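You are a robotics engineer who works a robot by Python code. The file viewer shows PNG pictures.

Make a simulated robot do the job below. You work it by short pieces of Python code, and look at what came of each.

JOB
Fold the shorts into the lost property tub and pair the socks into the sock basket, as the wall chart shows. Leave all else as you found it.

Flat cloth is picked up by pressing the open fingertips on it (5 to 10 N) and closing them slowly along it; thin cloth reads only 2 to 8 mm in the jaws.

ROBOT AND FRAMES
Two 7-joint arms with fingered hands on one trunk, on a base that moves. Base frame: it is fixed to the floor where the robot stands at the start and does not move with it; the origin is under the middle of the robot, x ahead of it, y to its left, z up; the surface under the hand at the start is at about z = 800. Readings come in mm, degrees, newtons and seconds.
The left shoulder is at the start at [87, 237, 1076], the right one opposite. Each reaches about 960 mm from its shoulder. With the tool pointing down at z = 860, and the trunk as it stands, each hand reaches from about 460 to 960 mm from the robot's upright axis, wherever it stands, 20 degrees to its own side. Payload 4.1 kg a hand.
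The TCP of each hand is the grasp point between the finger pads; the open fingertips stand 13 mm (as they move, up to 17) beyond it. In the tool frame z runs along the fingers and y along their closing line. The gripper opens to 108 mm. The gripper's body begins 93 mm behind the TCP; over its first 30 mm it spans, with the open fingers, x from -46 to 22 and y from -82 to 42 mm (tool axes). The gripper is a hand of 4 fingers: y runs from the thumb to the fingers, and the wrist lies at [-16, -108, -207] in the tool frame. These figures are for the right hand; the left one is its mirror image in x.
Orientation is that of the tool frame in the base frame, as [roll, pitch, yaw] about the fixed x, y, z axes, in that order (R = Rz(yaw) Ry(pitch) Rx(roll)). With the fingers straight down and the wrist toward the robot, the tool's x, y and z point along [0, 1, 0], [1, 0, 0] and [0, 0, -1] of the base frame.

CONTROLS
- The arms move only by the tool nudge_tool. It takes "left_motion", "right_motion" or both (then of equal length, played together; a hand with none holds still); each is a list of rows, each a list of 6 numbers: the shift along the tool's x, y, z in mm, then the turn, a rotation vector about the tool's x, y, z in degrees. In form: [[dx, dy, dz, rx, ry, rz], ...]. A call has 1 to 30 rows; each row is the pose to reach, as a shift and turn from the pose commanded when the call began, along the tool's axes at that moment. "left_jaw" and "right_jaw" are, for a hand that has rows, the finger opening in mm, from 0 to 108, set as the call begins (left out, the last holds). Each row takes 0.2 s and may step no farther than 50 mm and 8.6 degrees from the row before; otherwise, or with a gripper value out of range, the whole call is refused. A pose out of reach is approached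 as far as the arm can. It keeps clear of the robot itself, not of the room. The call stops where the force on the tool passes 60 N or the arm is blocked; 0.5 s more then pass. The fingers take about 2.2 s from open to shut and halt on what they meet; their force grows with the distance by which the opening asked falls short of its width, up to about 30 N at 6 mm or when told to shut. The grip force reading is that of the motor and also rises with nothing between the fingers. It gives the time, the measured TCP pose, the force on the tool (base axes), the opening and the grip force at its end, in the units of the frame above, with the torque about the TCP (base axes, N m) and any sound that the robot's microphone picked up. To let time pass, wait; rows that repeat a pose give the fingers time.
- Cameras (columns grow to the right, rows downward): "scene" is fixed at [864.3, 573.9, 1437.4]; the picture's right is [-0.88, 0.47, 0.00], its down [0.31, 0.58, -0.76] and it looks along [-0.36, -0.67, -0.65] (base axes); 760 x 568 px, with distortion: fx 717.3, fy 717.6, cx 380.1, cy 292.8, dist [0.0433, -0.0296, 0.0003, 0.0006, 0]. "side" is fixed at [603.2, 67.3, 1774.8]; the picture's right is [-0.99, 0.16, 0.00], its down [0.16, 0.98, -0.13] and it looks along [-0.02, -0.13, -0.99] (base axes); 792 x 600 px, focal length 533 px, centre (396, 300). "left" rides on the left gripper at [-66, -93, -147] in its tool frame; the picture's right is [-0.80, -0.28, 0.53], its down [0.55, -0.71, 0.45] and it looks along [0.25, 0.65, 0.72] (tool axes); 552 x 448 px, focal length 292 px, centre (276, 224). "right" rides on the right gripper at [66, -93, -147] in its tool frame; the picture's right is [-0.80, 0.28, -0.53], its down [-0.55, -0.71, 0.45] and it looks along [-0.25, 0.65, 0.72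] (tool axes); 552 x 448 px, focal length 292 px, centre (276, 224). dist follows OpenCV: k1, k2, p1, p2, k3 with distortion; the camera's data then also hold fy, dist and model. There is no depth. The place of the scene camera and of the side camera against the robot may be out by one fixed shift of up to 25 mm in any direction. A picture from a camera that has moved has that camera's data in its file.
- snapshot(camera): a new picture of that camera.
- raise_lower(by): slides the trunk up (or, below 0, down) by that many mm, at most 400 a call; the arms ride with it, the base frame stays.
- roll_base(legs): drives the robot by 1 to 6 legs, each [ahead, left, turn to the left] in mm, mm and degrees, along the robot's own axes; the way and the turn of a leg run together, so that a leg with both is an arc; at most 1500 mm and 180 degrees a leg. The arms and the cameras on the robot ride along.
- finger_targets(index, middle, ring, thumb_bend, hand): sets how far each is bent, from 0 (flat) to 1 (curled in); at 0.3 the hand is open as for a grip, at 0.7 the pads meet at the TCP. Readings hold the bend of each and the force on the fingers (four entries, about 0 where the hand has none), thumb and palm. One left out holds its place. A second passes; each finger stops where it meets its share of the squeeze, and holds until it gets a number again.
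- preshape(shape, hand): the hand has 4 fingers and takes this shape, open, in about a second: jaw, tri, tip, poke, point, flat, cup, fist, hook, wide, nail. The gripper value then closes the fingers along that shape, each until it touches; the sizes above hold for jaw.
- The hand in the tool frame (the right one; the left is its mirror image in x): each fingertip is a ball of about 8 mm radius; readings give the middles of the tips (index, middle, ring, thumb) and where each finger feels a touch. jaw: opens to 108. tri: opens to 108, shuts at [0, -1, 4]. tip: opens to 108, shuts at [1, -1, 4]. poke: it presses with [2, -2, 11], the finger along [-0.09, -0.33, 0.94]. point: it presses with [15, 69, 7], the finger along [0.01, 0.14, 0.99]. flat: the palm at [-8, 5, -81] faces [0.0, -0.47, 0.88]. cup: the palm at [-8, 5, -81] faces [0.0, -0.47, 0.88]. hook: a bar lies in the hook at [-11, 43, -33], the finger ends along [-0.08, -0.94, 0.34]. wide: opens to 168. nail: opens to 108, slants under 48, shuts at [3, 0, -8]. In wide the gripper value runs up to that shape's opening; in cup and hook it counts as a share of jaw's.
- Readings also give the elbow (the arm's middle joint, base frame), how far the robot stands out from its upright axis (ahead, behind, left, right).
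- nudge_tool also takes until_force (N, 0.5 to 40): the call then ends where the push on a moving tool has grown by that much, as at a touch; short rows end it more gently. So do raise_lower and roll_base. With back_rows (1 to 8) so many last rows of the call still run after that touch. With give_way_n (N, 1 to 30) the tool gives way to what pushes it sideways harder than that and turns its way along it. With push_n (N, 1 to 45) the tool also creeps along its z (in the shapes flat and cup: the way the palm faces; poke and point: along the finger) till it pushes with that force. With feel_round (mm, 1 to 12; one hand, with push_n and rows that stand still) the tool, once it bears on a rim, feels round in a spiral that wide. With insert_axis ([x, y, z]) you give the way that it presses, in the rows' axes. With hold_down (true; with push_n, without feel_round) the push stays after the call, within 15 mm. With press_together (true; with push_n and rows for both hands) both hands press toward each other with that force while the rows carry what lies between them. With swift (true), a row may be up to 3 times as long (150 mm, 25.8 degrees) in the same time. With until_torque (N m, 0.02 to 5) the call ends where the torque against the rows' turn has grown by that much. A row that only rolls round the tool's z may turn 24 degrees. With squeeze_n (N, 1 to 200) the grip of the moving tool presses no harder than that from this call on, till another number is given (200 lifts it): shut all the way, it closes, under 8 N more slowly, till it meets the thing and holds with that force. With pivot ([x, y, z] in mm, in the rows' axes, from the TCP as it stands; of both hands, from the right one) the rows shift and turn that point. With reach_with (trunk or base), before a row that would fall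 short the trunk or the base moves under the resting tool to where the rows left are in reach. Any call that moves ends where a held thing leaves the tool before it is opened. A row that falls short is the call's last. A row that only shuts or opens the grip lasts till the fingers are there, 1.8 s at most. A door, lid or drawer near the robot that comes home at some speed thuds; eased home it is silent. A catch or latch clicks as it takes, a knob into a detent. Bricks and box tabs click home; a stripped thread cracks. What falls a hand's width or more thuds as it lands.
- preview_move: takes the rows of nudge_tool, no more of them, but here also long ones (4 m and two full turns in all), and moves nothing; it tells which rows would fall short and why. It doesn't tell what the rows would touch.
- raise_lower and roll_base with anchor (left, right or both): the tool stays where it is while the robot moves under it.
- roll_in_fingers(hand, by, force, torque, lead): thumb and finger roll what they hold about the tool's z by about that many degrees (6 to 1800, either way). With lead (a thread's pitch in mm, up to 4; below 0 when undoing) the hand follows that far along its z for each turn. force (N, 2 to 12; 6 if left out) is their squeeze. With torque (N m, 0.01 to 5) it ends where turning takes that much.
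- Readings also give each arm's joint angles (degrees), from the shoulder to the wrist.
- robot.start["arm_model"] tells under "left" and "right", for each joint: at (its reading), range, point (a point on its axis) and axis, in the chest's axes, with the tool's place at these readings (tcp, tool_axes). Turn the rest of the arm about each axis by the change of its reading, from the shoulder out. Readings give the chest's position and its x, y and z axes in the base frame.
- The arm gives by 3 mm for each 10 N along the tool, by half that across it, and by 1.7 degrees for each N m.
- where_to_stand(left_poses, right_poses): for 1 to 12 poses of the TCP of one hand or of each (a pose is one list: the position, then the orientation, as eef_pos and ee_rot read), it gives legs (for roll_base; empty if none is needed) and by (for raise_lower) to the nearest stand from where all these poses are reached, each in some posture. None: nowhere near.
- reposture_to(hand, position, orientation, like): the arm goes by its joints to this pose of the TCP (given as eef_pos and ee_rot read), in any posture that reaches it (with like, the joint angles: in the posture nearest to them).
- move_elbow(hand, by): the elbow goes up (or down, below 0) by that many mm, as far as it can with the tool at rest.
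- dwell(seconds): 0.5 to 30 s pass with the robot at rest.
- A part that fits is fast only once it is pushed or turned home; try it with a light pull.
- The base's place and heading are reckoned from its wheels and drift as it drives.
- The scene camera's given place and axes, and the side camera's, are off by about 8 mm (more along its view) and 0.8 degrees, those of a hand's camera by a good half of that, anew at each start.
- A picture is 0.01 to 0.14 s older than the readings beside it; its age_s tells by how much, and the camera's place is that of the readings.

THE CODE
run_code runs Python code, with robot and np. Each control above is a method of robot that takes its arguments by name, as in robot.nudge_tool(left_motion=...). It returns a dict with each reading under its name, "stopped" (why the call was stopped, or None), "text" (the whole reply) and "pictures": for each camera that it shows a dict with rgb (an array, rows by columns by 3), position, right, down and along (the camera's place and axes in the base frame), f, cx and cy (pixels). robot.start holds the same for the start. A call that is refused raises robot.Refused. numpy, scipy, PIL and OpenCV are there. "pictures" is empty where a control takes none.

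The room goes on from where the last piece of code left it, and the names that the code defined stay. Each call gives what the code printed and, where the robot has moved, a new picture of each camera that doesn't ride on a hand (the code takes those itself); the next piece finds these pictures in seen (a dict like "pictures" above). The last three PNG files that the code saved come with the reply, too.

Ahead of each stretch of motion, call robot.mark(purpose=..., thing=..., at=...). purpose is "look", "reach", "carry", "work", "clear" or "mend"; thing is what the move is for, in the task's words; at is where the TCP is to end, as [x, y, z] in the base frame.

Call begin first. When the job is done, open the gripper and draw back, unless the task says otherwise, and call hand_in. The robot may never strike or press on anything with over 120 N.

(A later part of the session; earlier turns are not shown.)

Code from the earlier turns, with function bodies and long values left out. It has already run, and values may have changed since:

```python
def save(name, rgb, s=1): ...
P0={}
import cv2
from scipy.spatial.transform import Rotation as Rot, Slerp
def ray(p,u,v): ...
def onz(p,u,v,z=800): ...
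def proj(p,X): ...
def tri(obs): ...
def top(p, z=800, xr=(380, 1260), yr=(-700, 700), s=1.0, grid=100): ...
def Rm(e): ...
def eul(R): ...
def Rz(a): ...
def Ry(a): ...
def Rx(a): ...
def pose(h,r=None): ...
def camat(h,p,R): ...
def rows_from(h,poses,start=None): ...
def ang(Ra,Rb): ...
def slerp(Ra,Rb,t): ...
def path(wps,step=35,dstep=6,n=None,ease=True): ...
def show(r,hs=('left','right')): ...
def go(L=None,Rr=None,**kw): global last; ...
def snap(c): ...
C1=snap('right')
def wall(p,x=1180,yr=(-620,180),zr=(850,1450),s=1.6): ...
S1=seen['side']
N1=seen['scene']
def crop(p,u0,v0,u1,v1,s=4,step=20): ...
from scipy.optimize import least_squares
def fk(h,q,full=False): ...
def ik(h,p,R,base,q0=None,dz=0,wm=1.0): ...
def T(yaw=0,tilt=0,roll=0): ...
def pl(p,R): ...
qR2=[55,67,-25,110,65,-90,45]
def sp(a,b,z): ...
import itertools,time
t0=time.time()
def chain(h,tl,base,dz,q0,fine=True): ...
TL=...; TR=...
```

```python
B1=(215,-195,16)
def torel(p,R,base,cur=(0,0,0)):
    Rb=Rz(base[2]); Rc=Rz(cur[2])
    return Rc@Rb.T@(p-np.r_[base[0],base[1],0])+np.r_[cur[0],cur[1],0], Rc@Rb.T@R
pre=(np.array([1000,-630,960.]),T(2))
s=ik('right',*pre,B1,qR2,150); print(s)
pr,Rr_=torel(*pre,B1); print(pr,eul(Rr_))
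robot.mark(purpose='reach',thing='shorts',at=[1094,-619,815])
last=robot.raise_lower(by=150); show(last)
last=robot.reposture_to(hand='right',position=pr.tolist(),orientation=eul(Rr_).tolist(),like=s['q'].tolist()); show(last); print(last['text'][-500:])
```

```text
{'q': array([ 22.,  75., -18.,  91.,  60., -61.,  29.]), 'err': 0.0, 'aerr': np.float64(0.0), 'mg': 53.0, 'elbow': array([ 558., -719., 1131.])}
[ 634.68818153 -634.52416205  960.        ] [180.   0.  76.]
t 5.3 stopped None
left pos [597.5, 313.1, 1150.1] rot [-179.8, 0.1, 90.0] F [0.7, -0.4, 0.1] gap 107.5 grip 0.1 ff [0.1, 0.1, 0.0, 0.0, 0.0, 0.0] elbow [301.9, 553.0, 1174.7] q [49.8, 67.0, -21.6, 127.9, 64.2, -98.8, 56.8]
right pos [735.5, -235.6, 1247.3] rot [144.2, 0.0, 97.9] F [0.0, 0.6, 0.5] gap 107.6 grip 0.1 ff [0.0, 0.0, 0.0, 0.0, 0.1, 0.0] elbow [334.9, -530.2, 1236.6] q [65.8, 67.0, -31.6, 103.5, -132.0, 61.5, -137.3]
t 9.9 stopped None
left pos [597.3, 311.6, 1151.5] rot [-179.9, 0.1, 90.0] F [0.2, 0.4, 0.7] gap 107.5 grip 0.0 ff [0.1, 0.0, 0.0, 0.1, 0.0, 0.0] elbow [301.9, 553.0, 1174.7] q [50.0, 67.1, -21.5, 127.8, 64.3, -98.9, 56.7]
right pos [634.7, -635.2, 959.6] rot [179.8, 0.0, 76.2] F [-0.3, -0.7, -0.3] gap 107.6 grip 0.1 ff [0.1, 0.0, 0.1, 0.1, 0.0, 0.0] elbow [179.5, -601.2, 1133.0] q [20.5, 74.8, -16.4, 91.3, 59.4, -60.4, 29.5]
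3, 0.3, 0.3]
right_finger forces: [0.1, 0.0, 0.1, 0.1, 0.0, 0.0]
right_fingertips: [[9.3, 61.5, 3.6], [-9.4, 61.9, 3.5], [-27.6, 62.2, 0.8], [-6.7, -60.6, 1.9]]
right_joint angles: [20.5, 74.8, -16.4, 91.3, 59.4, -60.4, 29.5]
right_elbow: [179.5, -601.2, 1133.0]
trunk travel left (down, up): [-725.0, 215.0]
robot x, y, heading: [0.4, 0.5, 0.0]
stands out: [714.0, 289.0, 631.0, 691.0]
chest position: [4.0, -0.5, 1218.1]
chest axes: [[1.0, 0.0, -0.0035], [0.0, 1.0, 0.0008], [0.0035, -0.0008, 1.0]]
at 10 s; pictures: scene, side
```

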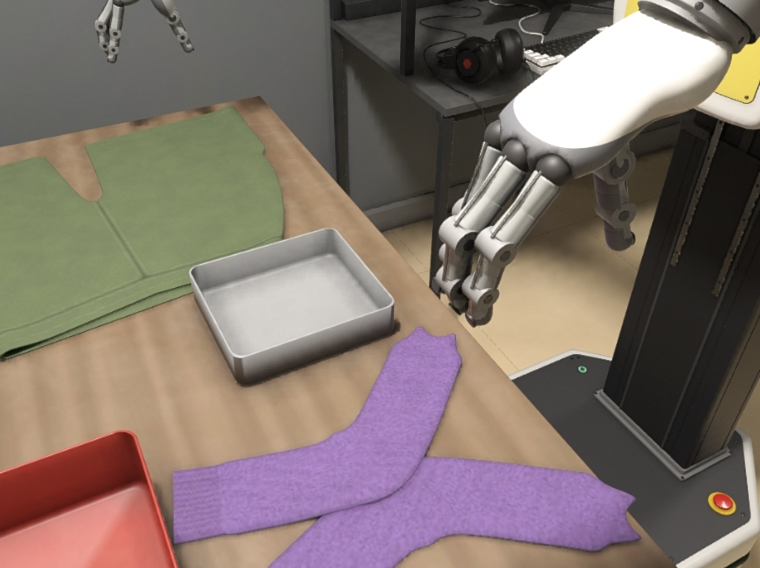

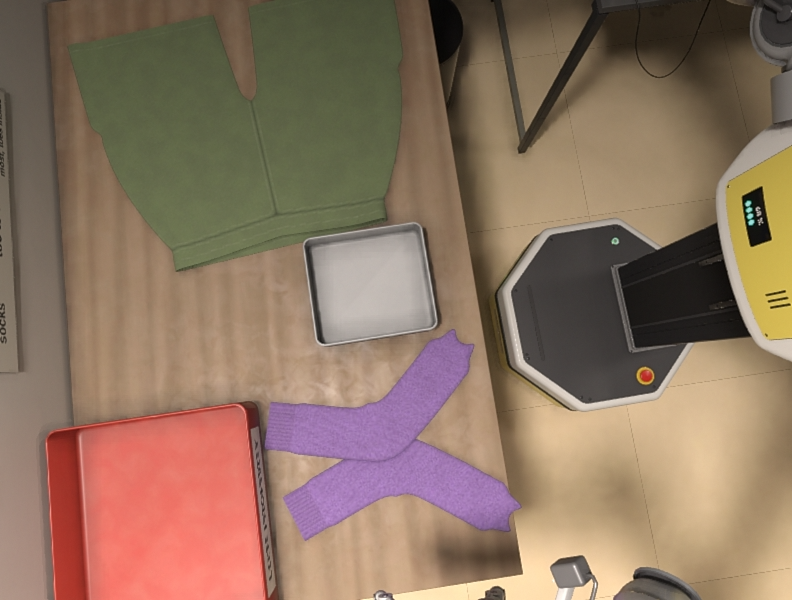

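```python
S2=seen['side']; N2=seen['scene']; RC2=snap('right'); LC2=snap('left')
tb=-12
TR=[(sp(445,284,815),T(0)),(sp(445,170,990),T(4,0)),(sp(445,0,1040),T(6,tb/2)),(sp(445,-170,960),T(10,tb)),(sp(445,-260,830),T(12,tb)),(sp(445,-330,825),T(12,tb))]
TL=[(sp(42,166,815),T(4)),(sp(42,100,915),T(4)),(sp(42,0,945),T(4)),(sp(42,-100,905),T(0,tb/2)),(sp(42,-140,830),T(0,tb/2)),(sp(42,-210,825),T(0,tb/2))]
for B in [(215,-195,16),(225,-205,13)]:
    Lp=[(np.array([930,-200,960.]),T(4))]+TL; Rp=[pre]+TR
    r=robot.preview_move(left_motion=rows_from('left',[torel(*x,B) for x in Lp]),right_motion=rows_from('right',[torel(*x,B) for x in Rp]))
    print(B,r['text'])
save('a.png',top(S2,z=803,xr=(420,1200),yr=(-780,-120),s=1.4))
save('b.png',top(RC2,z=803,xr=(420,1200),yr=(-780,-120),s=1.4))
```

```text
(215, -195, 16) every row is in reach
left fingertips at the last pose, as now bent (base frame): [[381.0, -179.0, 814.0], [387.0, -161.0, 814.0], [392.0, -144.0, 818.0], [269.0, -131.0, 829.0]]
right fingertips at the last pose, as now bent (base frame): [[186.0, -519.0, 810.0], [185.0, -538.0, 810.0], [185.0, -556.0, 814.0], [66.0, -526.0, 838.0]]
(225, -205, 13) every row is in reach
left fingertips at the last pose, as now bent (base frame): [[382.0, -147.0, 814.0], [387.0, -129.0, 814.0], [392.0, -111.0, 818.0], [268.0, -104.0, 829.0]]
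right fingertips at the last pose, as now bent (base frame): [[205.0, -496.0, 810.0], [206.0, -515.0, 810.0], [206.0, -533.0, 814.0], [86.0, -510.0, 838.0]]
at 10 s; pictures: scene, side, a.png, b.png
```

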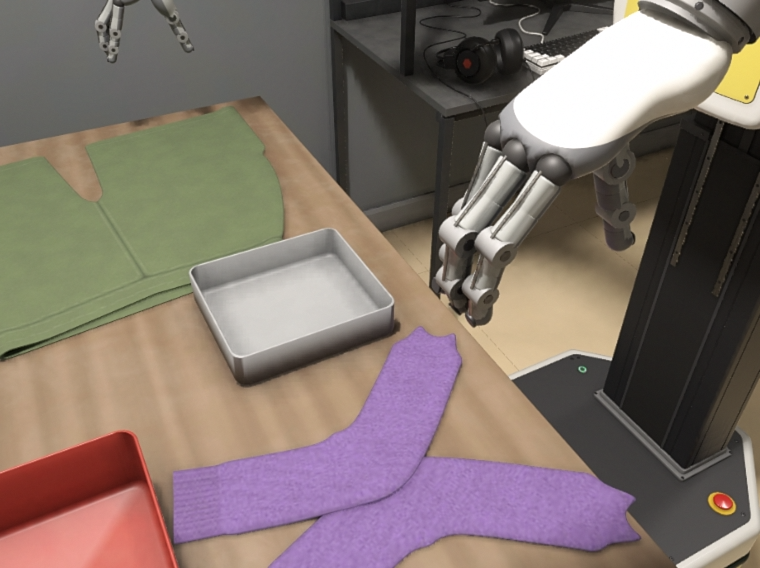

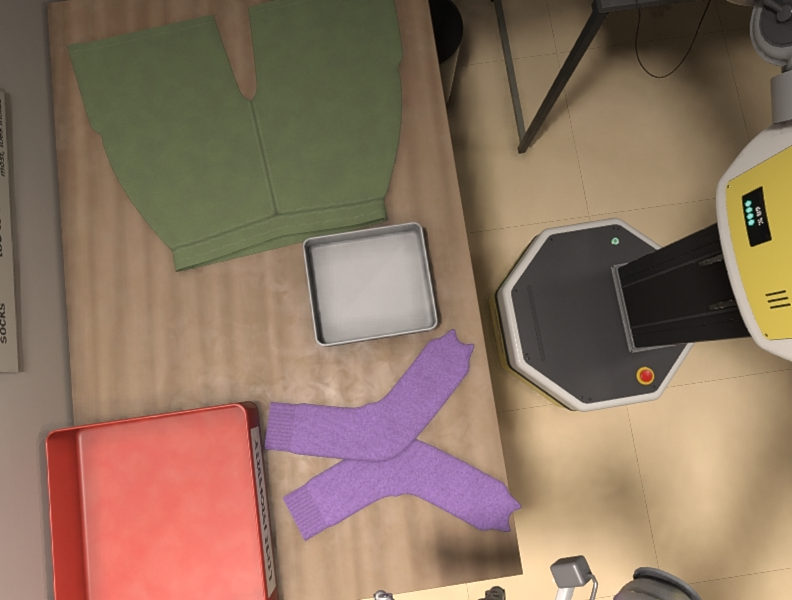

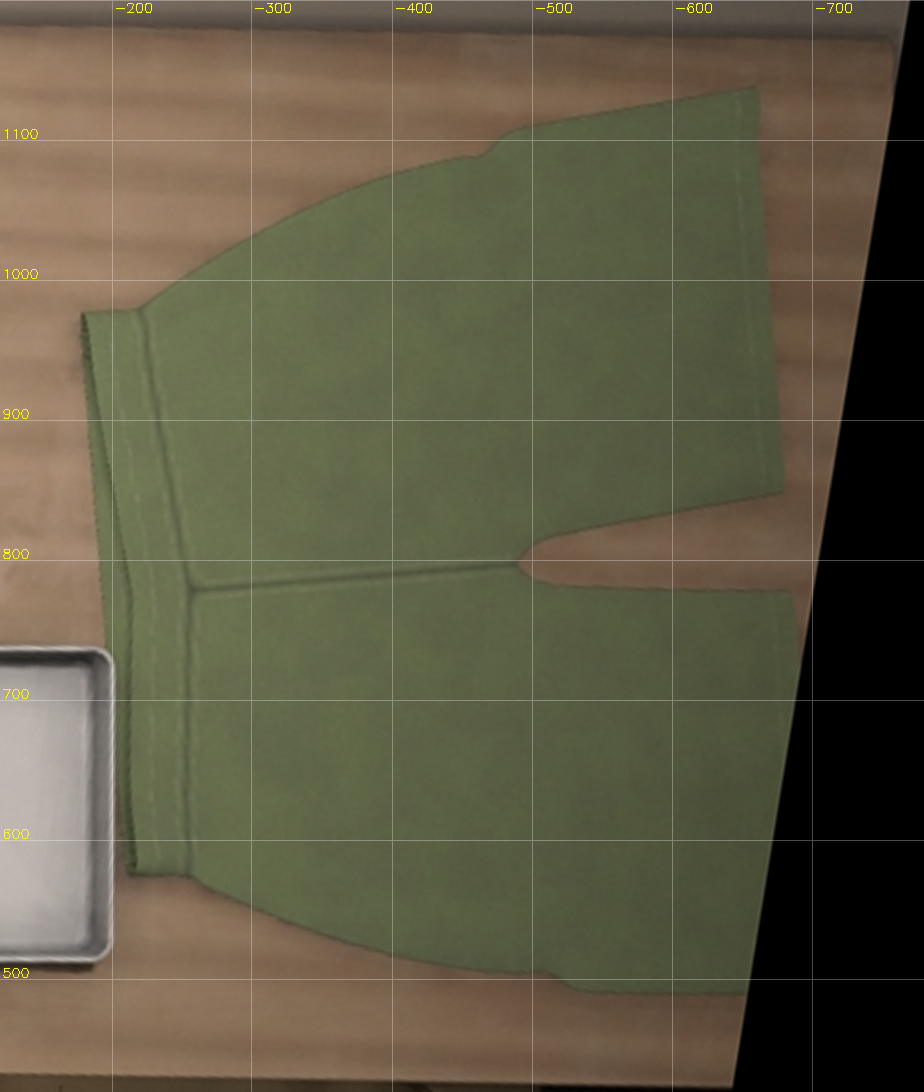

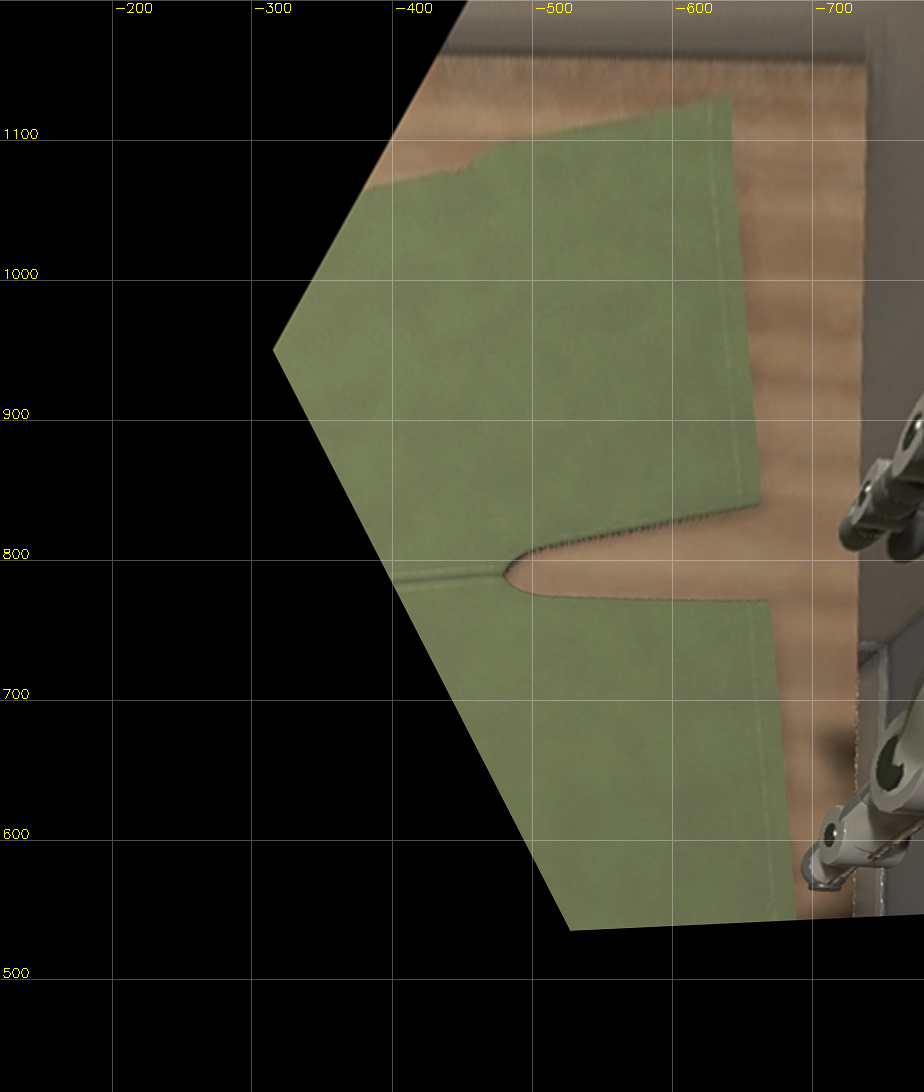

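```python
def patch(p,c,z,half,s=1.0):
    g=np.arange(-half,half+1e-6,1/s); Y,X=np.meshgrid(c[1]-g,c[0]-g)
    u,v=proj(p,np.stack([X,Y,np.full_like(X,z)],-1))
    H,W=p['rgb'].shape[:2]
    im=cv2.remap(np.asarray(p['rgb']).astype('float32'),u.astype('float32'),v.astype('float32'),cv2.INTER_LINEAR)
    return im,(u>=0)&(u<W-1)&(v>=0)&(v<H-1)
def soft(im,kind):
    s=im.sum(-1)+20
    f=(im[...,1]-im[...,0])/s if kind=='g' else (im[...,2]-im[...,1])/s
    lo,hi=np.percentile(f,[8,92]); return np.clip((f-lo)/(hi-lo+1e-9),0,1).astype('float32')
feats={'hemFO':((1138,-661),'g'),'hemFI':((848,-680),'g'),'hemNI':((778,-685),'g'),'crotch':((797,-492),'g'),'waistF':((976,-178),'g'),'waistN':((575,-213),'g'),
 'cA1':((836,87),'p'),'cA2':((855,167),'p'),'cB1':((835,253),'p'),'cB2':((808,330),'p'),'toeA':((472,30),'p'),'toeB':((445,350),'p'),'notch':((590,192),'p')}
pics={'S':S2,'N':N2,'R0':P0['right'],'R1':C1,'R2':RC2,'L0':P0['left'],'L2':LC2}
use={'hemFO':['R2'],'hemFI':['R2','N'],'hemNI':['R2','N'],'crotch':['R2','N'],'waistF':['R0','R1'],'waistN':['R0'],'cA1':['N','L0','L2'],'cA2':['L0','L2'],'cB1':['L0','L2'],'cB2':['L0','L2'],'toeA':['N'],'toeB':['N','L2'],'notch':['N','L0','L2']}
obs=[]; tiles=[]
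for k,(c,kind) in feats.items():
    hh=22 if not k.startswith('toe') else 35
    ref,_=patch(S2,c,803,hh); rs=soft(ref,kind)
    u,v=proj(S2,np.r_[c,803]); obs.append((k,'S',float(u),float(v)))
    row=[ref]
    for n in use[k]:
        im,ok=patch(pics[n],c,803,hh+28)
        if ok.mean()<0.8: print(k,n,'out',ok.mean()); continue
        m=cv2.matchTemplate(soft(im,kind),rs,cv2.TM_CCOEFF_NORMED); _,mx,_,(j,i)=cv2.minMaxLoc(m)
        d=np.array([-(i-28),-(j-28)]); print(k,n,d,round(mx,2))
        if mx>0.85:
            u,v=proj(pics[n],np.r_[np.array(c)+d,803]); obs.append((k,n,float(u),float(v)))
save('a.png',LC2['rgb'],2)
save('b.png',np.concatenate([crop(P0['left'],200,160,360,430,4,10),crop(P0['right'],200,160,360,430,4,10)],1))
```

```text
hemFO R2 [-7 20] 0.98
hemFI R2 [-9 17] 1.0
hemFI N [10  8] 0.99
hemNI R2 [-7 16] 0.79
hemNI N [10 10] 0.78
crotch R2 [-8  9] 0.99
crotch N [10  5] 0.99
waistF R0 [-5  8] 0.99
waistF R1 [-4  6] 0.99
waistN R0 [-2  4] 0.81
cA1 N [  8 -11] 0.99
cA1 L0 [-6  4] 0.99
cA1 L2 [-6  3] 1.0
cA2 L0 [-5  2] 0.98
cA2 L2 [-5  1] 0.98
cB1 L0 [-8  1] 1.0
cB1 L2 [-8  0] 1.0
cB2 L0 [-5 -2] 1.0
cB2 L2 [-6 -3] 1.0
toeA N [14 -5] 1.0
toeB N [ 13 -11] 0.95
toeB L2 out 0.13708227416454832
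notch N [11 -9] 0.99
notch L0 [-2  1] 0.99
notch L2 [-2  1] 1.0
at 10 s; pictures: a.png, b.png
```

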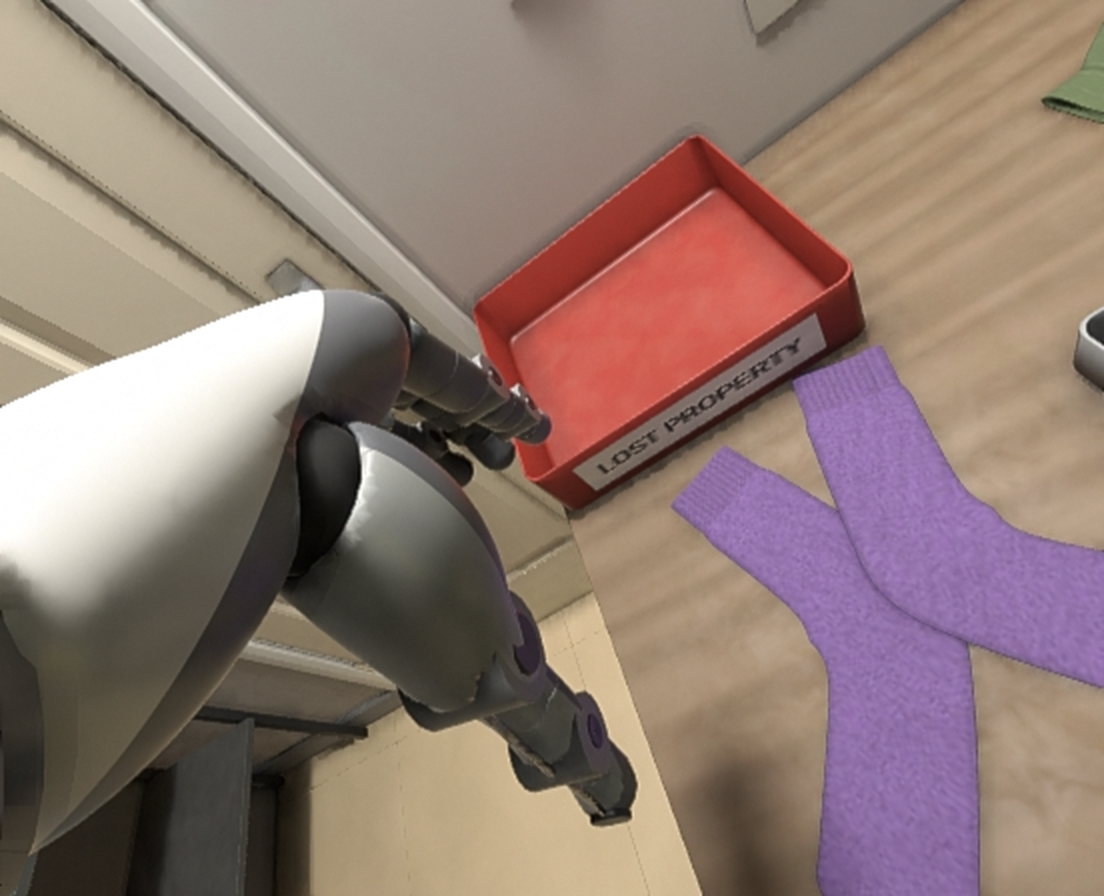

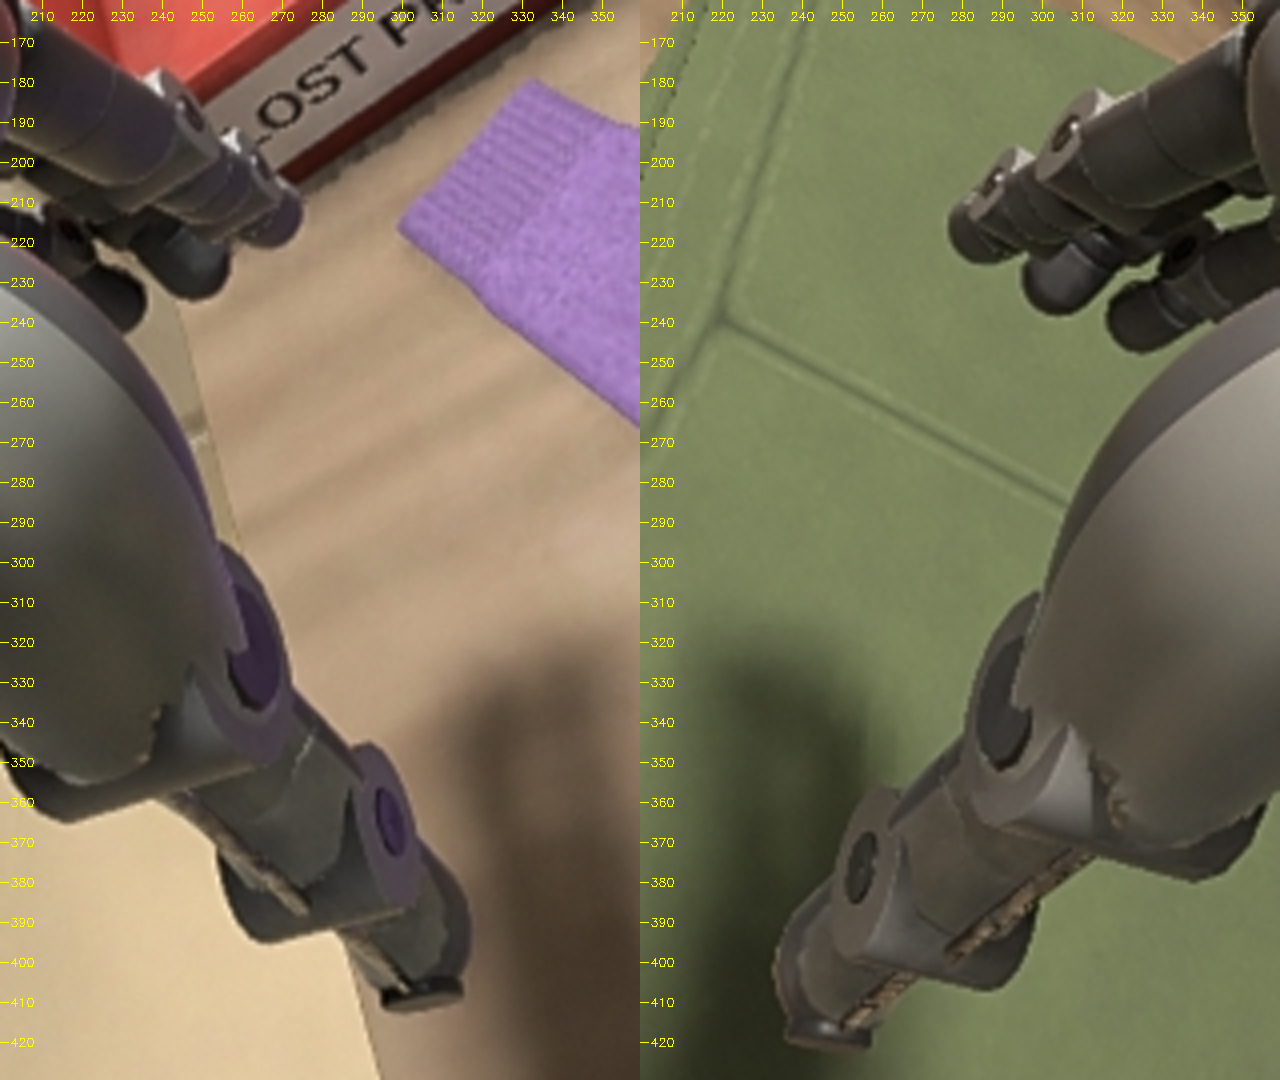

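```python
camof={'S':'side','N':'scene','R0':'right','R1':'right','R2':'right','L0':'left','L2':'left'}
def corr(p,x):
    A=np.array([p['right'],p['down'],p['along']]).T
    A2=A@Rot.from_rotvec(np.radians(x[3:6])).as_matrix()
    q=dict(p); q['position']=np.array(p['position'])+A@x[:3]; q['right'],q['down'],q['along']=A2.T; return q
tipobs={'left':[(266,212),(247,225),(226,234),(303,394)],'right':[(285.5,216),(304.5,229),(325,238),(247,401)]}
names=list(feats); cams=['side','scene','left','right']
def res(x):
    C={c:x[6*i:6*i+6] for i,c in enumerate(cams)}; XY=x[24:24+2*len(names)].reshape(-1,2); z=x[-1]
    r=[]
    for k,n,u,v in obs:
        uu,vv=proj(corr(pics[n],C[camof[n]]),np.r_[XY[names.index(k)],z]); r+=[(uu-u)/0.8,(vv-v)/0.8]
    for h in tipobs:
        p,R=pose(h,robot.start); c=corr(P0[h],C[h])
        for i,(t,(u,v)) in enumerate(zip(robot.start[h+'_fingertips'],tipobs[h])):
            uu,vv=proj(c,p+R@np.array(t)); sg=1.2 if i<3 else 3; r+=[(uu-u)/sg,(vv-v)/sg]
    for c in cams:
        r+=list(C[c][:3]/(12 if c in('side','scene') else 3))+list(C[c][3:]/(0.7 if c in('side','scene') else 0.4))
    r.append((z-803)/4)
    return np.array(r,float)
x0=np.r_[np.zeros(24),np.array([feats[k][0] for k in names],float).ravel(),803]
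sol=least_squares(res,x0); x=sol.x
CC={c:x[6*i:6*i+6] for i,c in enumerate(cams)}
for c in cams: print(c,CC[c].round(2))
print('z',x[-1],'rms',np.sqrt((sol.fun[:2*len(obs)]**2).mean()), sol.fun[2*len(obs):2*len(obs)+16].round(1))
FW=dict(zip(names,x[24:-1].reshape(-1,2).round(1))); print(FW)
def snap(c): return corr(robot.snapshot(camera=c)['pictures'][c],CC[c])
S2c=corr(S2,CC['side']); N2c=corr(N2,CC['scene'])
save('a.png',top(S2c,z=x[-1],xr=(420,1200),yr=(-780,500),s=1.2))
L2c=corr(LC2,CC['left'])
for z in (875,885): print('tub',z,[onz(L2c,u,v,z).round().tolist() for u,v in [(348,67),(427,133),(264,241),(236,152)]],[onz(S2c,u,v,z).round().tolist() for u,v in [(243,403),(46,433)]])
```

```text
side [-4.99 -0.12 13.94 -0.23  0.36 -0.13]
scene [ 7.24 13.09 -2.93  0.75  0.53 -0.38]
left [ 0.87 -0.43 -0.38  0.11 -0.1   0.11]
right [ 0.74 -5.17 -0.08 -0.58 -0.16  0.14]
z 802.1458371945083 rms 0.44443942191856267 [ 0.4 -0.6 -0.3 -0.1  0.   1.   0.2 -0.5 -0.  -0.4  0.1 -0.6 -0.4  0.9
  0.6 -0.8]
{'hemFO': array([1127.8, -642.4]), 'hemFI': array([ 842.8, -663.6]), 'hemNI': array([ 774.9, -669.1]), 'crotch': array([ 792.8, -481.2]), 'waistF': array([ 970.5, -170.5]), 'waistN': array([ 574.8, -207. ]), 'cA1': array([831.5,  88.9]), 'cA2': array([851. , 167.7]), 'cB1': array([829.6, 252.9]), 'cB2': array([804.3, 327.8]), 'toeA': array([472.1,  32.7]), 'toeB': array([445.4, 348.7]), 'notch': array([588.8, 192.6])}
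tub 875 [[1170.0, 76.0, 875.0], [862.0, 79.0, 875.0], [868.0, 430.0, 875.0], [1187.0, 421.0, 875.0]] [[857.0, 81.0, 875.0], [1177.0, 78.0, 875.0]]
tub 885 [[1154.0, 79.0, 885.0], [853.0, 83.0, 885.0], [859.0, 425.0, 885.0], [1171.0, 417.0, 885.0]] [[855.0, 81.0, 885.0], [1171.0, 78.0, 885.0]]
at 10 s; pictures: a.png
```

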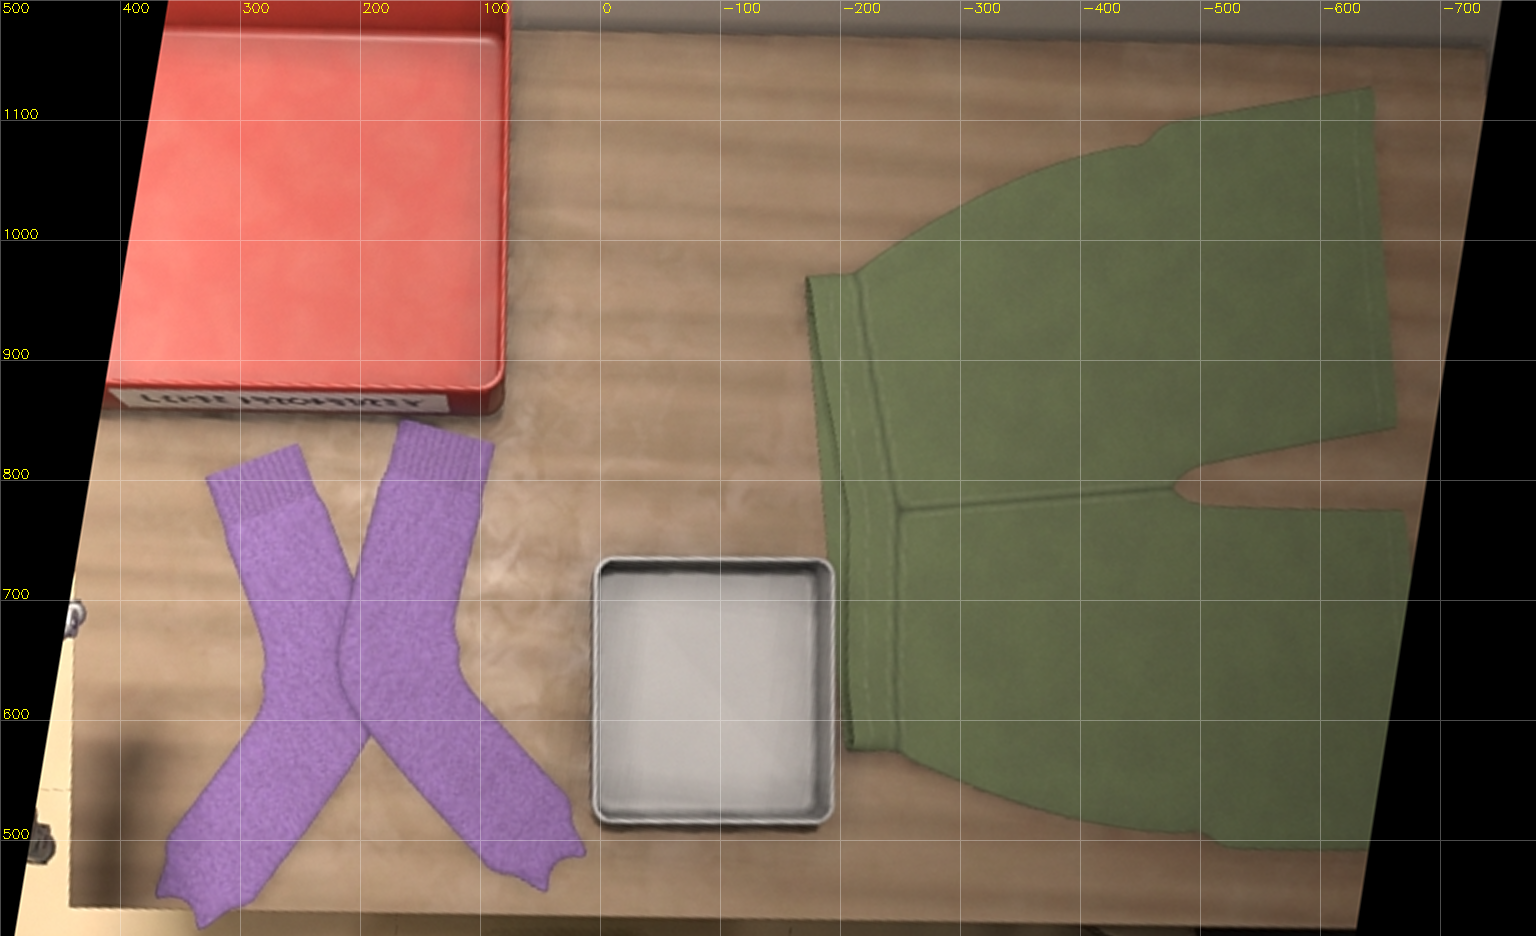

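```python
O=np.array([772.6,-188.8]); ua=np.array([808.9,-666.4])-O; ua/=np.linalg.norm(ua); vb=np.array([-ua[1],ua[0]]); print(ua,vb)
def leg_to(tg):
    cur=last['robot x, y, heading']; th=tg[2]-cur[2]
    d=Rz(-cur[2]-th/2)@np.array([tg[0]-cur[0],tg[1]-cur[1],0])
    k=1 if abs(th)<1e-3 else np.radians(th/2)/np.sin(np.radians(th/2))
    return [float(d[0]*k),float(d[1]*k),float(th)]
B1=(215,-200,15)
robot.mark(purpose='reach',thing='shorts',at=sp(440,280,815).round().tolist())
last=robot.roll_base(legs=[leg_to(B1)]); show(last); print(last['robot x, y, heading'])
robot.mark(purpose='reach',thing='shorts',at=sp(42,164,815).round().tolist())
Lw=[pose('left'),(sp(40,150,900),T(4))]
Rw=[pose('right'),(sp(440,255,890),T(4))]
n=len(path(Lw))
r=go(path(Lw,n=n),path(Rw,n=n),left_jaw=46,right_jaw=46)
print(r['left_fingertips'],r['right_fingertips'])
L3=snap('left'); R3=snap('right')
save('a.png',np.concatenate([top(L3,z=803,xr=(820,1170),yr=(-400,-100),s=2,grid=50),top(R3,z=803,xr=(820,1170),yr=(-720,-420),s=2,grid=50)],1))
save('b.png',np.concatenate([L3['rgb'],R3['rgb']],1),1.4)
```

```text
[ 0.07578644 -0.99712407] [0.99712407 0.07578644]
t 12.6 stopped None
left pos [714.2, 253.0, 1152.4] rot [-179.8, -0.1, 104.7] F [-0.7, -0.4, 0.1] gap 107.5 grip 0.1 ff [0.1, 0.1, 0.0, 0.0, 0.1, 0.1] elbow [366.4, 408.7, 1176.3] q [50.0, 67.1, -21.5, 127.9, 64.3, -98.9, 56.7]
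right pos [990.6, -654.1, 959.8] rot [-179.7, -0.1, 90.8] F [-0.6, 0.7, 0.3] gap 107.6 grip 0.1 ff [0.0, 0.1, 0.1, 0.0, 0.0, 0.0] elbow [544.6, -734.9, 1137.3] q [20.7, 74.8, -16.5, 91.3, 59.6, -60.7, 29.4]
[217.9, -199.8, 14.6]
t 16.9 stopped None
left pos [927.6, -216.4, 898.7] rot [180.0, -0.1, 94.2] F [0.2, -0.4, 0.3] gap 43.9 grip 0.0 ff [0.1, 0.0, 0.0, 0.1, 0.1, 0.0] elbow [595.9, 51.2, 1075.4] q [68.0, 2.0, -67.1, 72.3, 27.9, -78.3, 71.1]
right pos [1062.3, -606.7, 891.5] rot [180.0, 0.1, 93.9] F [-0.8, 0.1, -0.2] gap 45.8 grip 0.1 ff [0.1, 0.0, 0.0, 0.0, 0.0, 0.1] elbow [608.7, -665.6, 1084.9] q [33.4, 61.6, -25.8, 74.3, 54.1, -56.9, 21.8]
[[-8.7, 29.8, 4.3], [10.3, 29.9, 5.1], [27.7, 30.9, -0.2], [3.1, -30.7, 3.2]] [[8.7, 29.9, 4.1], [-10.2, 30.8, 3.9], [-27.7, 31.1, 0.9], [-2.8, -31.1, 2.3]]
at 17 s; pictures: scene, side, a.png, b.png
```

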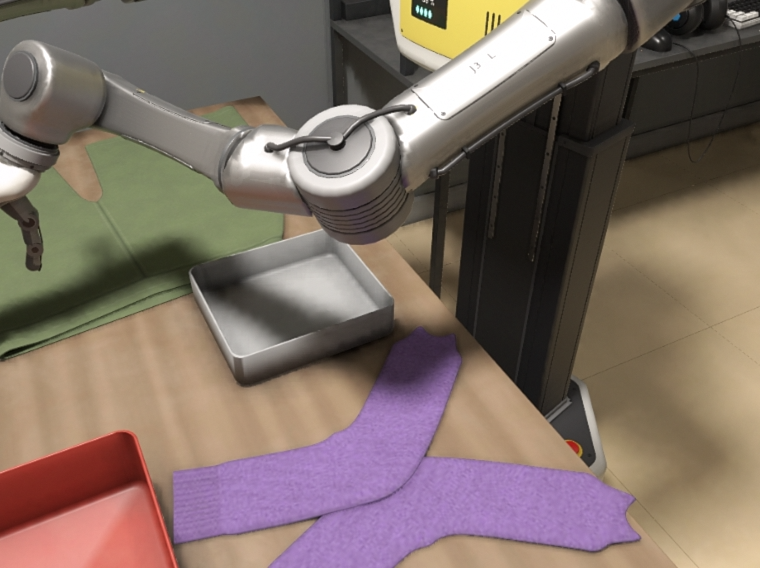

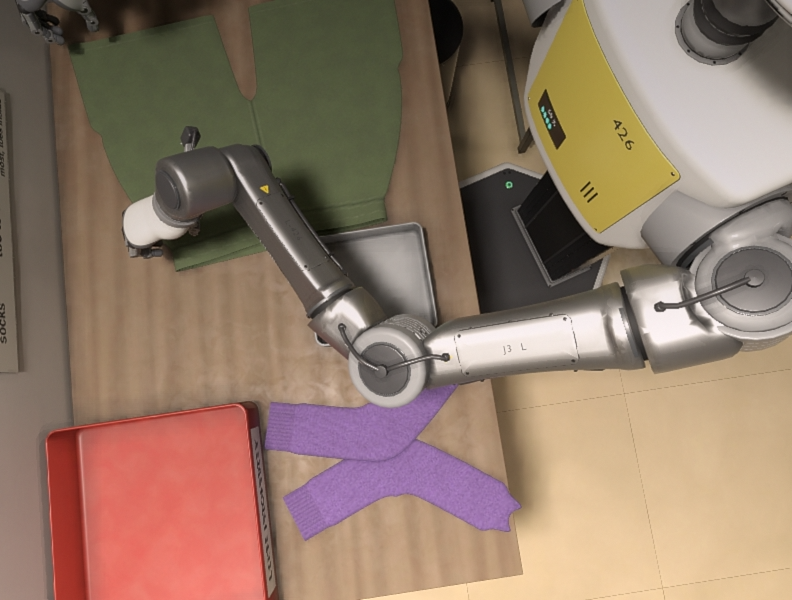

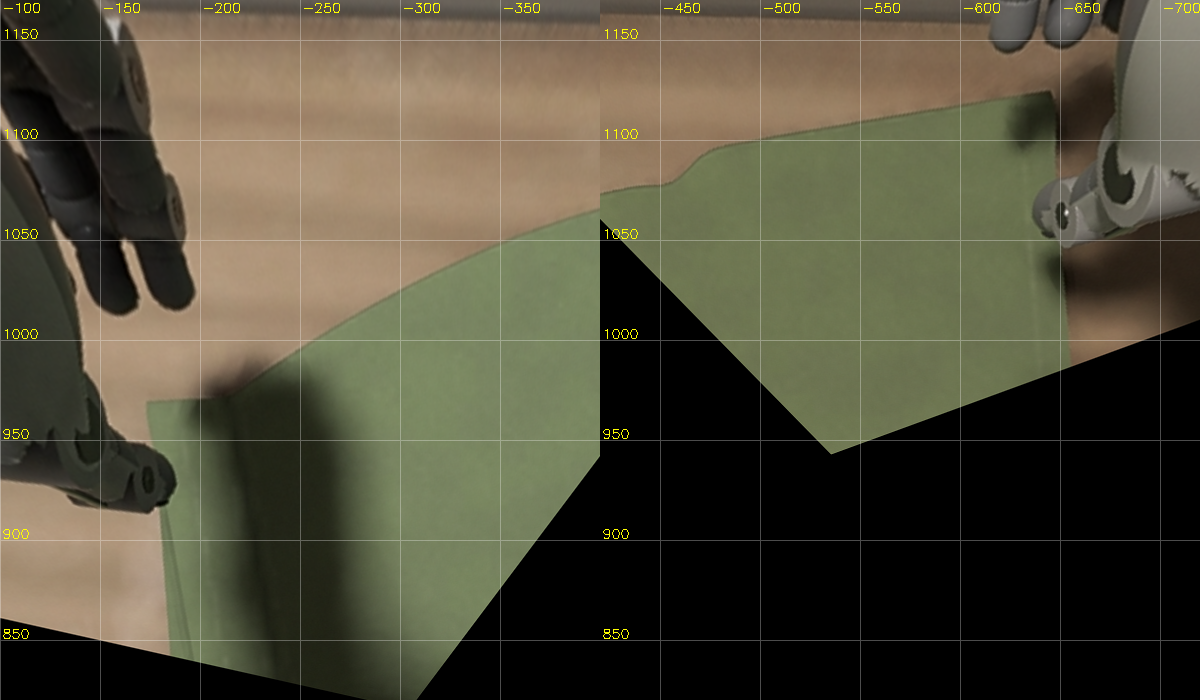

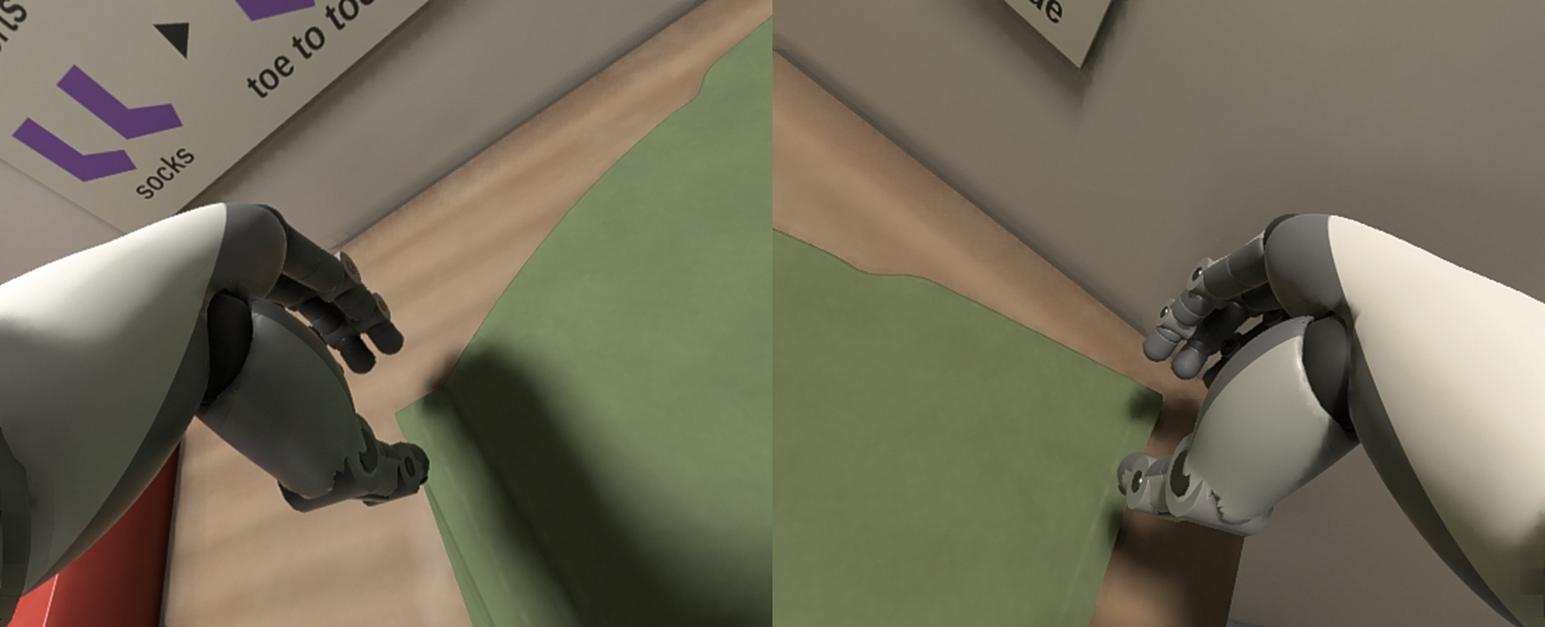

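```python
O=O+np.array([-2.5,-3])
gL=(np.array([934,-215,821.]),T(4,1.5)); gR=(np.array([1081,-610,821.]),T(8,1.5))
robot.mark(purpose='reach',thing='shorts',at=[1081,-610,815])
go(path([pose('left'),gL],n=4),path([pose('right'),gR],n=4))
robot.mark(purpose='work',thing='shorts',at=[1081,-610,813])
Z=[[0.]*6]
last=robot.nudge_tool(left_motion=Z*5,right_motion=Z*5,push_n=7); show(last); print(last['text'])
L4=snap('left'); R4=snap('right')
save('b.png',np.concatenate([L4['rgb'],R4['rgb']],1),1.4)
```

```text
t 18.9 stopped None
left pos [931.8, -215.0, 822.3] rot [178.6, 0.1, 94.0] F [0.6, -0.3, 0.3] gap 43.9 grip 0.0 ff [0.0, 0.0, 0.0, 0.1, 0.0, 0.1] elbow [580.6, 42.0, 1041.9] q [63.4, -0.4, -72.0, 64.4, 22.9, -68.9, 73.2]
right pos [1078.1, -611.3, 820.5] rot [178.3, -0.1, 98.2] F [-0.2, -0.1, -0.5] gap 46.0 grip 0.0 ff [0.0, 0.0, 0.0, 0.1, 0.1, 0.0] elbow [620.2, -635.7, 1062.1] q [34.6, 55.7, -27.8, 61.7, 57.5, -46.9, 9.2]
t 20.4 stopped None
left pos [932.5, -214.3, 815.5] rot [178.7, 0.2, 93.9] F [0.1, 1.0, 7.1] gap 46.5 grip 0.1 ff [0.0, 0.0, 0.1, 0.0, 0.0, 0.0] elbow [578.7, 37.7, 1040.4] q [63.0, -1.2, -72.3, 62.2, 22.8, -67.5, 72.9]
right pos [1078.9, -609.8, 815.1] rot [178.5, -0.2, 98.2] F [-0.3, -0.5, 7.8] gap 46.0 grip 0.0 ff [0.0, 0.0, 0.0, 0.1, 0.1, 0.0] elbow [624.6, -631.2, 1059.2] q [35.4, 54.8, -28.2, 59.5, 57.9, -46.4, 7.9]
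t: 20.4
left_eef_pos: [932.5, -214.3, 815.5]
left_ee_rot: [178.7, 0.2, 93.9]
left_contact_force: [0.1, 1.0, 7.1]
left_mean force: [0.32, -0.04, 3.18]
left_torque: [0.01, 0.17, -0.02]
left_finger_gap: 46.5
left_finger_force: 0.1
left_shape: jaw
left_bend: [0.53, 0.53, 0.53, 0.53]
left_finger forces: [0.0, 0.0, 0.1, 0.0, 0.0, 0.0]
left_fingertips: [[-8.7, 29.8, 4.3], [9.6, 31.0, 3.8], [27.7, 30.9, -0.2], [3.1, -30.7, 3.2]]
left_joint angles: [63.0, -1.2, -72.3, 62.2, 22.8, -67.5, 72.9]
left_elbow: [578.7, 37.7, 1040.4]
right_eef_pos: [1078.9, -609.8, 815.1]
right_ee_rot: [178.5, -0.2, 98.2]
right_contact_force: [-0.3, -0.5, 7.8]
right_mean force: [0.1, -0.36, 4.18]
right_torque: [-0.05, 0.27, -0.02]
right_finger_gap: 46.0
right_finger_force: 0.0
right_shape: jaw
right_bend: [0.54, 0.53, 0.53, 0.53]
right_finger forces: [0.0, 0.0, 0.0, 0.1, 0.1, 0.0]
right_fingertips: [[8.7, 29.9, 4.1], [-10.2, 30.8, 3.9], [-27.7, 31.1, 0.9], [-2.8, -31.1, 2.3]]
right_joint angles: [35.4, 54.8, -28.2, 59.5, 57.9, -46.4, 7.9]
right_elbow: [624.6, -631.2, 1059.2]
left joints allow a turn about the tool's z of: [80.0, -40.0]
right joints allow a turn about the tool's z of: [90.0, -20.0]
trunk travel left (down, up): [-725.0, 215.0]
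robot x, y, heading: [217.8, -199.8, 14.6]
stands out: [798.0, 289.0, 314.0, 667.0]
chest position: [221.0, -200.9, 1218.2]
chest axes: [[0.9674, 0.2533, -0.0027], [-0.2533, 0.9674, 0.0015], [0.003, -0.0008, 1.0]]
at 20 s; pictures: scene, side, b.png
```

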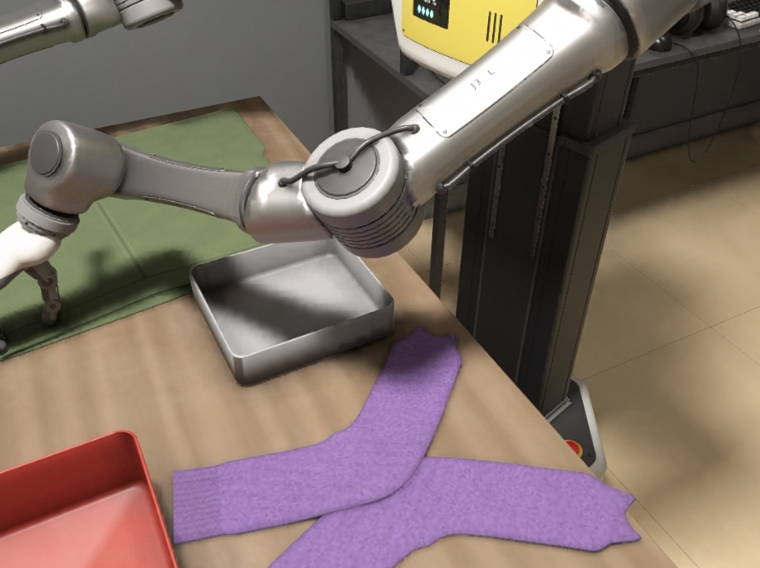

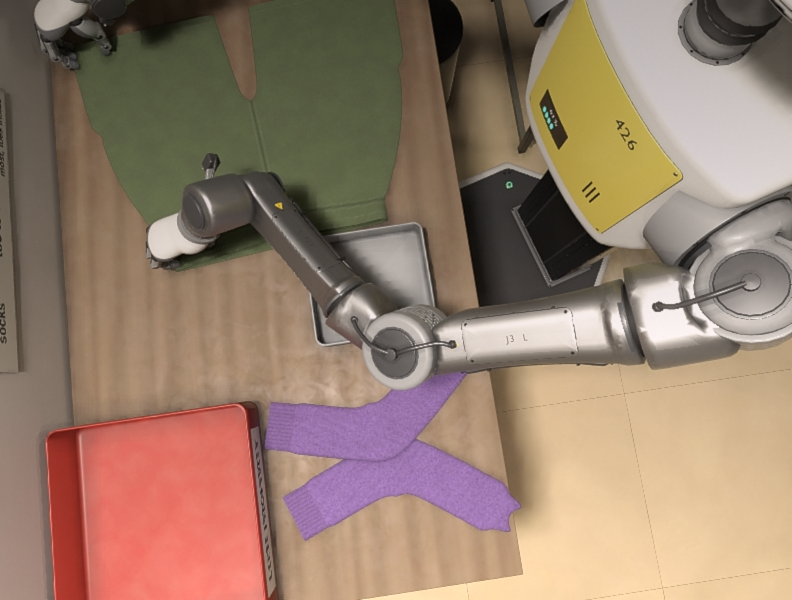

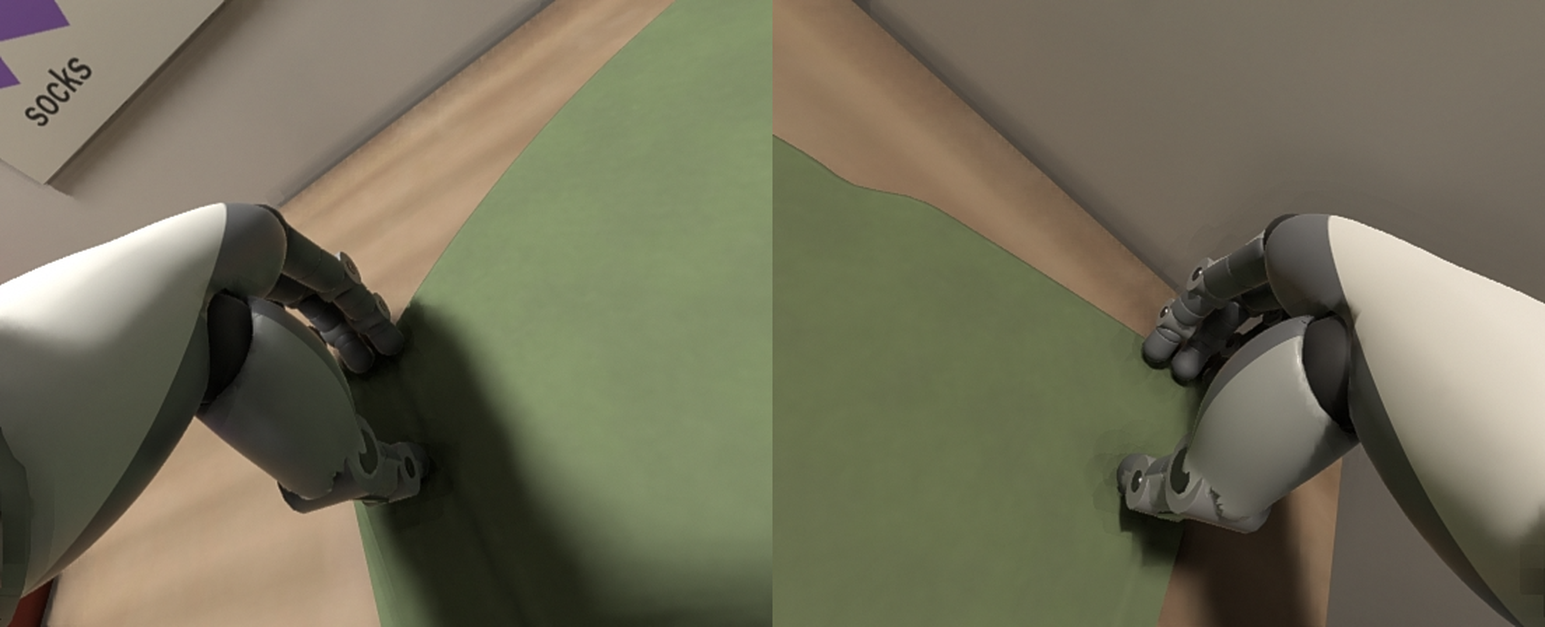

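```python
d=Rot.from_matrix(T(0,1.5).T@T(0,-0.1)).as_rotvec(degrees=True); print(d)
row=[[0,0,0,*map(float,d)]]
last=robot.nudge_tool(left_motion=row*2,right_motion=row*2,push_n=7); show(last); print(last['left_torque'],last['right_torque'])
last=robot.nudge_tool(left_motion=Z*6,right_motion=Z*6,push_n=7,left_jaw=0,right_jaw=0); show(last); print(last['left_torque'],last['right_torque'],last['left_fingertips'],last['right_fingertips'])
def both(s=1.4,name='b.png'):
    a=snap('left'); b=snap('right'); save(name,np.concatenate([a['rgb'],b['rgb']],1),s); return a,b
L4,R4=both()
```

```text
[1.6 0.  0. ]
t 21.1 stopped None
left pos [932.8, -214.6, 814.7] rot [179.8, 0.1, 93.9] F [0.1, -1.3, 6.3] gap 46.1 grip 0.1 ff [0.0, 0.0, 0.0, 0.0, 0.0, 0.0] elbow [578.2, 34.6, 1042.2] q [63.5, -1.5, -71.9, 61.4, 24.2, -67.7, 71.8]
right pos [1079.9, -611.0, 814.5] rot [179.9, -0.3, 98.2] F [-0.4, -0.2, 5.6] gap 46.8 grip 0.1 ff [0.0, 0.0, 0.0, 0.0, 0.1, 0.0] elbow [628.2, -627.6, 1062.5] q [36.6, 54.5, -28.6, 58.1, 59.0, -47.8, 6.8]
[0.02, -0.09, -0.02] [-0.01, 0.0, -0.02]
t 22.8 stopped None
left pos [932.7, -215.7, 815.6] rot [179.9, 0.1, 93.9] F [-1.4, 0.1, 9.9] gap 9.6 grip 0.1 ff [0.0, 0.1, 0.0, 0.0, 0.0, 0.0] elbow [578.9, 31.6, 1043.2] q [63.5, -1.7, -71.8, 61.1, 24.4, -67.6, 71.7]
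right pos [1079.4, -612.2, 815.2] rot [180.0, -0.4, 98.2] F [-1.7, 0.5, 5.8] gap 15.2 grip 0.0 ff [0.1, 0.0, 0.1, 0.0, 0.0, 0.0] elbow [630.5, -626.0, 1062.1] q [36.7, 54.4, -28.7, 57.9, 59.1, -47.9, 6.7]
[-0.02, 0.18, 0.02] [-0.01, 0.12, -0.02] [[-9.0, 8.5, 5.1], [10.3, 9.9, 3.8], [27.5, 6.3, 0.9], [1.2, -19.4, 4.5]] [[7.8, 12.8, 4.4], [-10.8, 8.3, 4.3], [-26.7, 7.1, 0.5], [-1.5, -22.9, 2.5]]
at 23 s; pictures: scene, side, b.png
```

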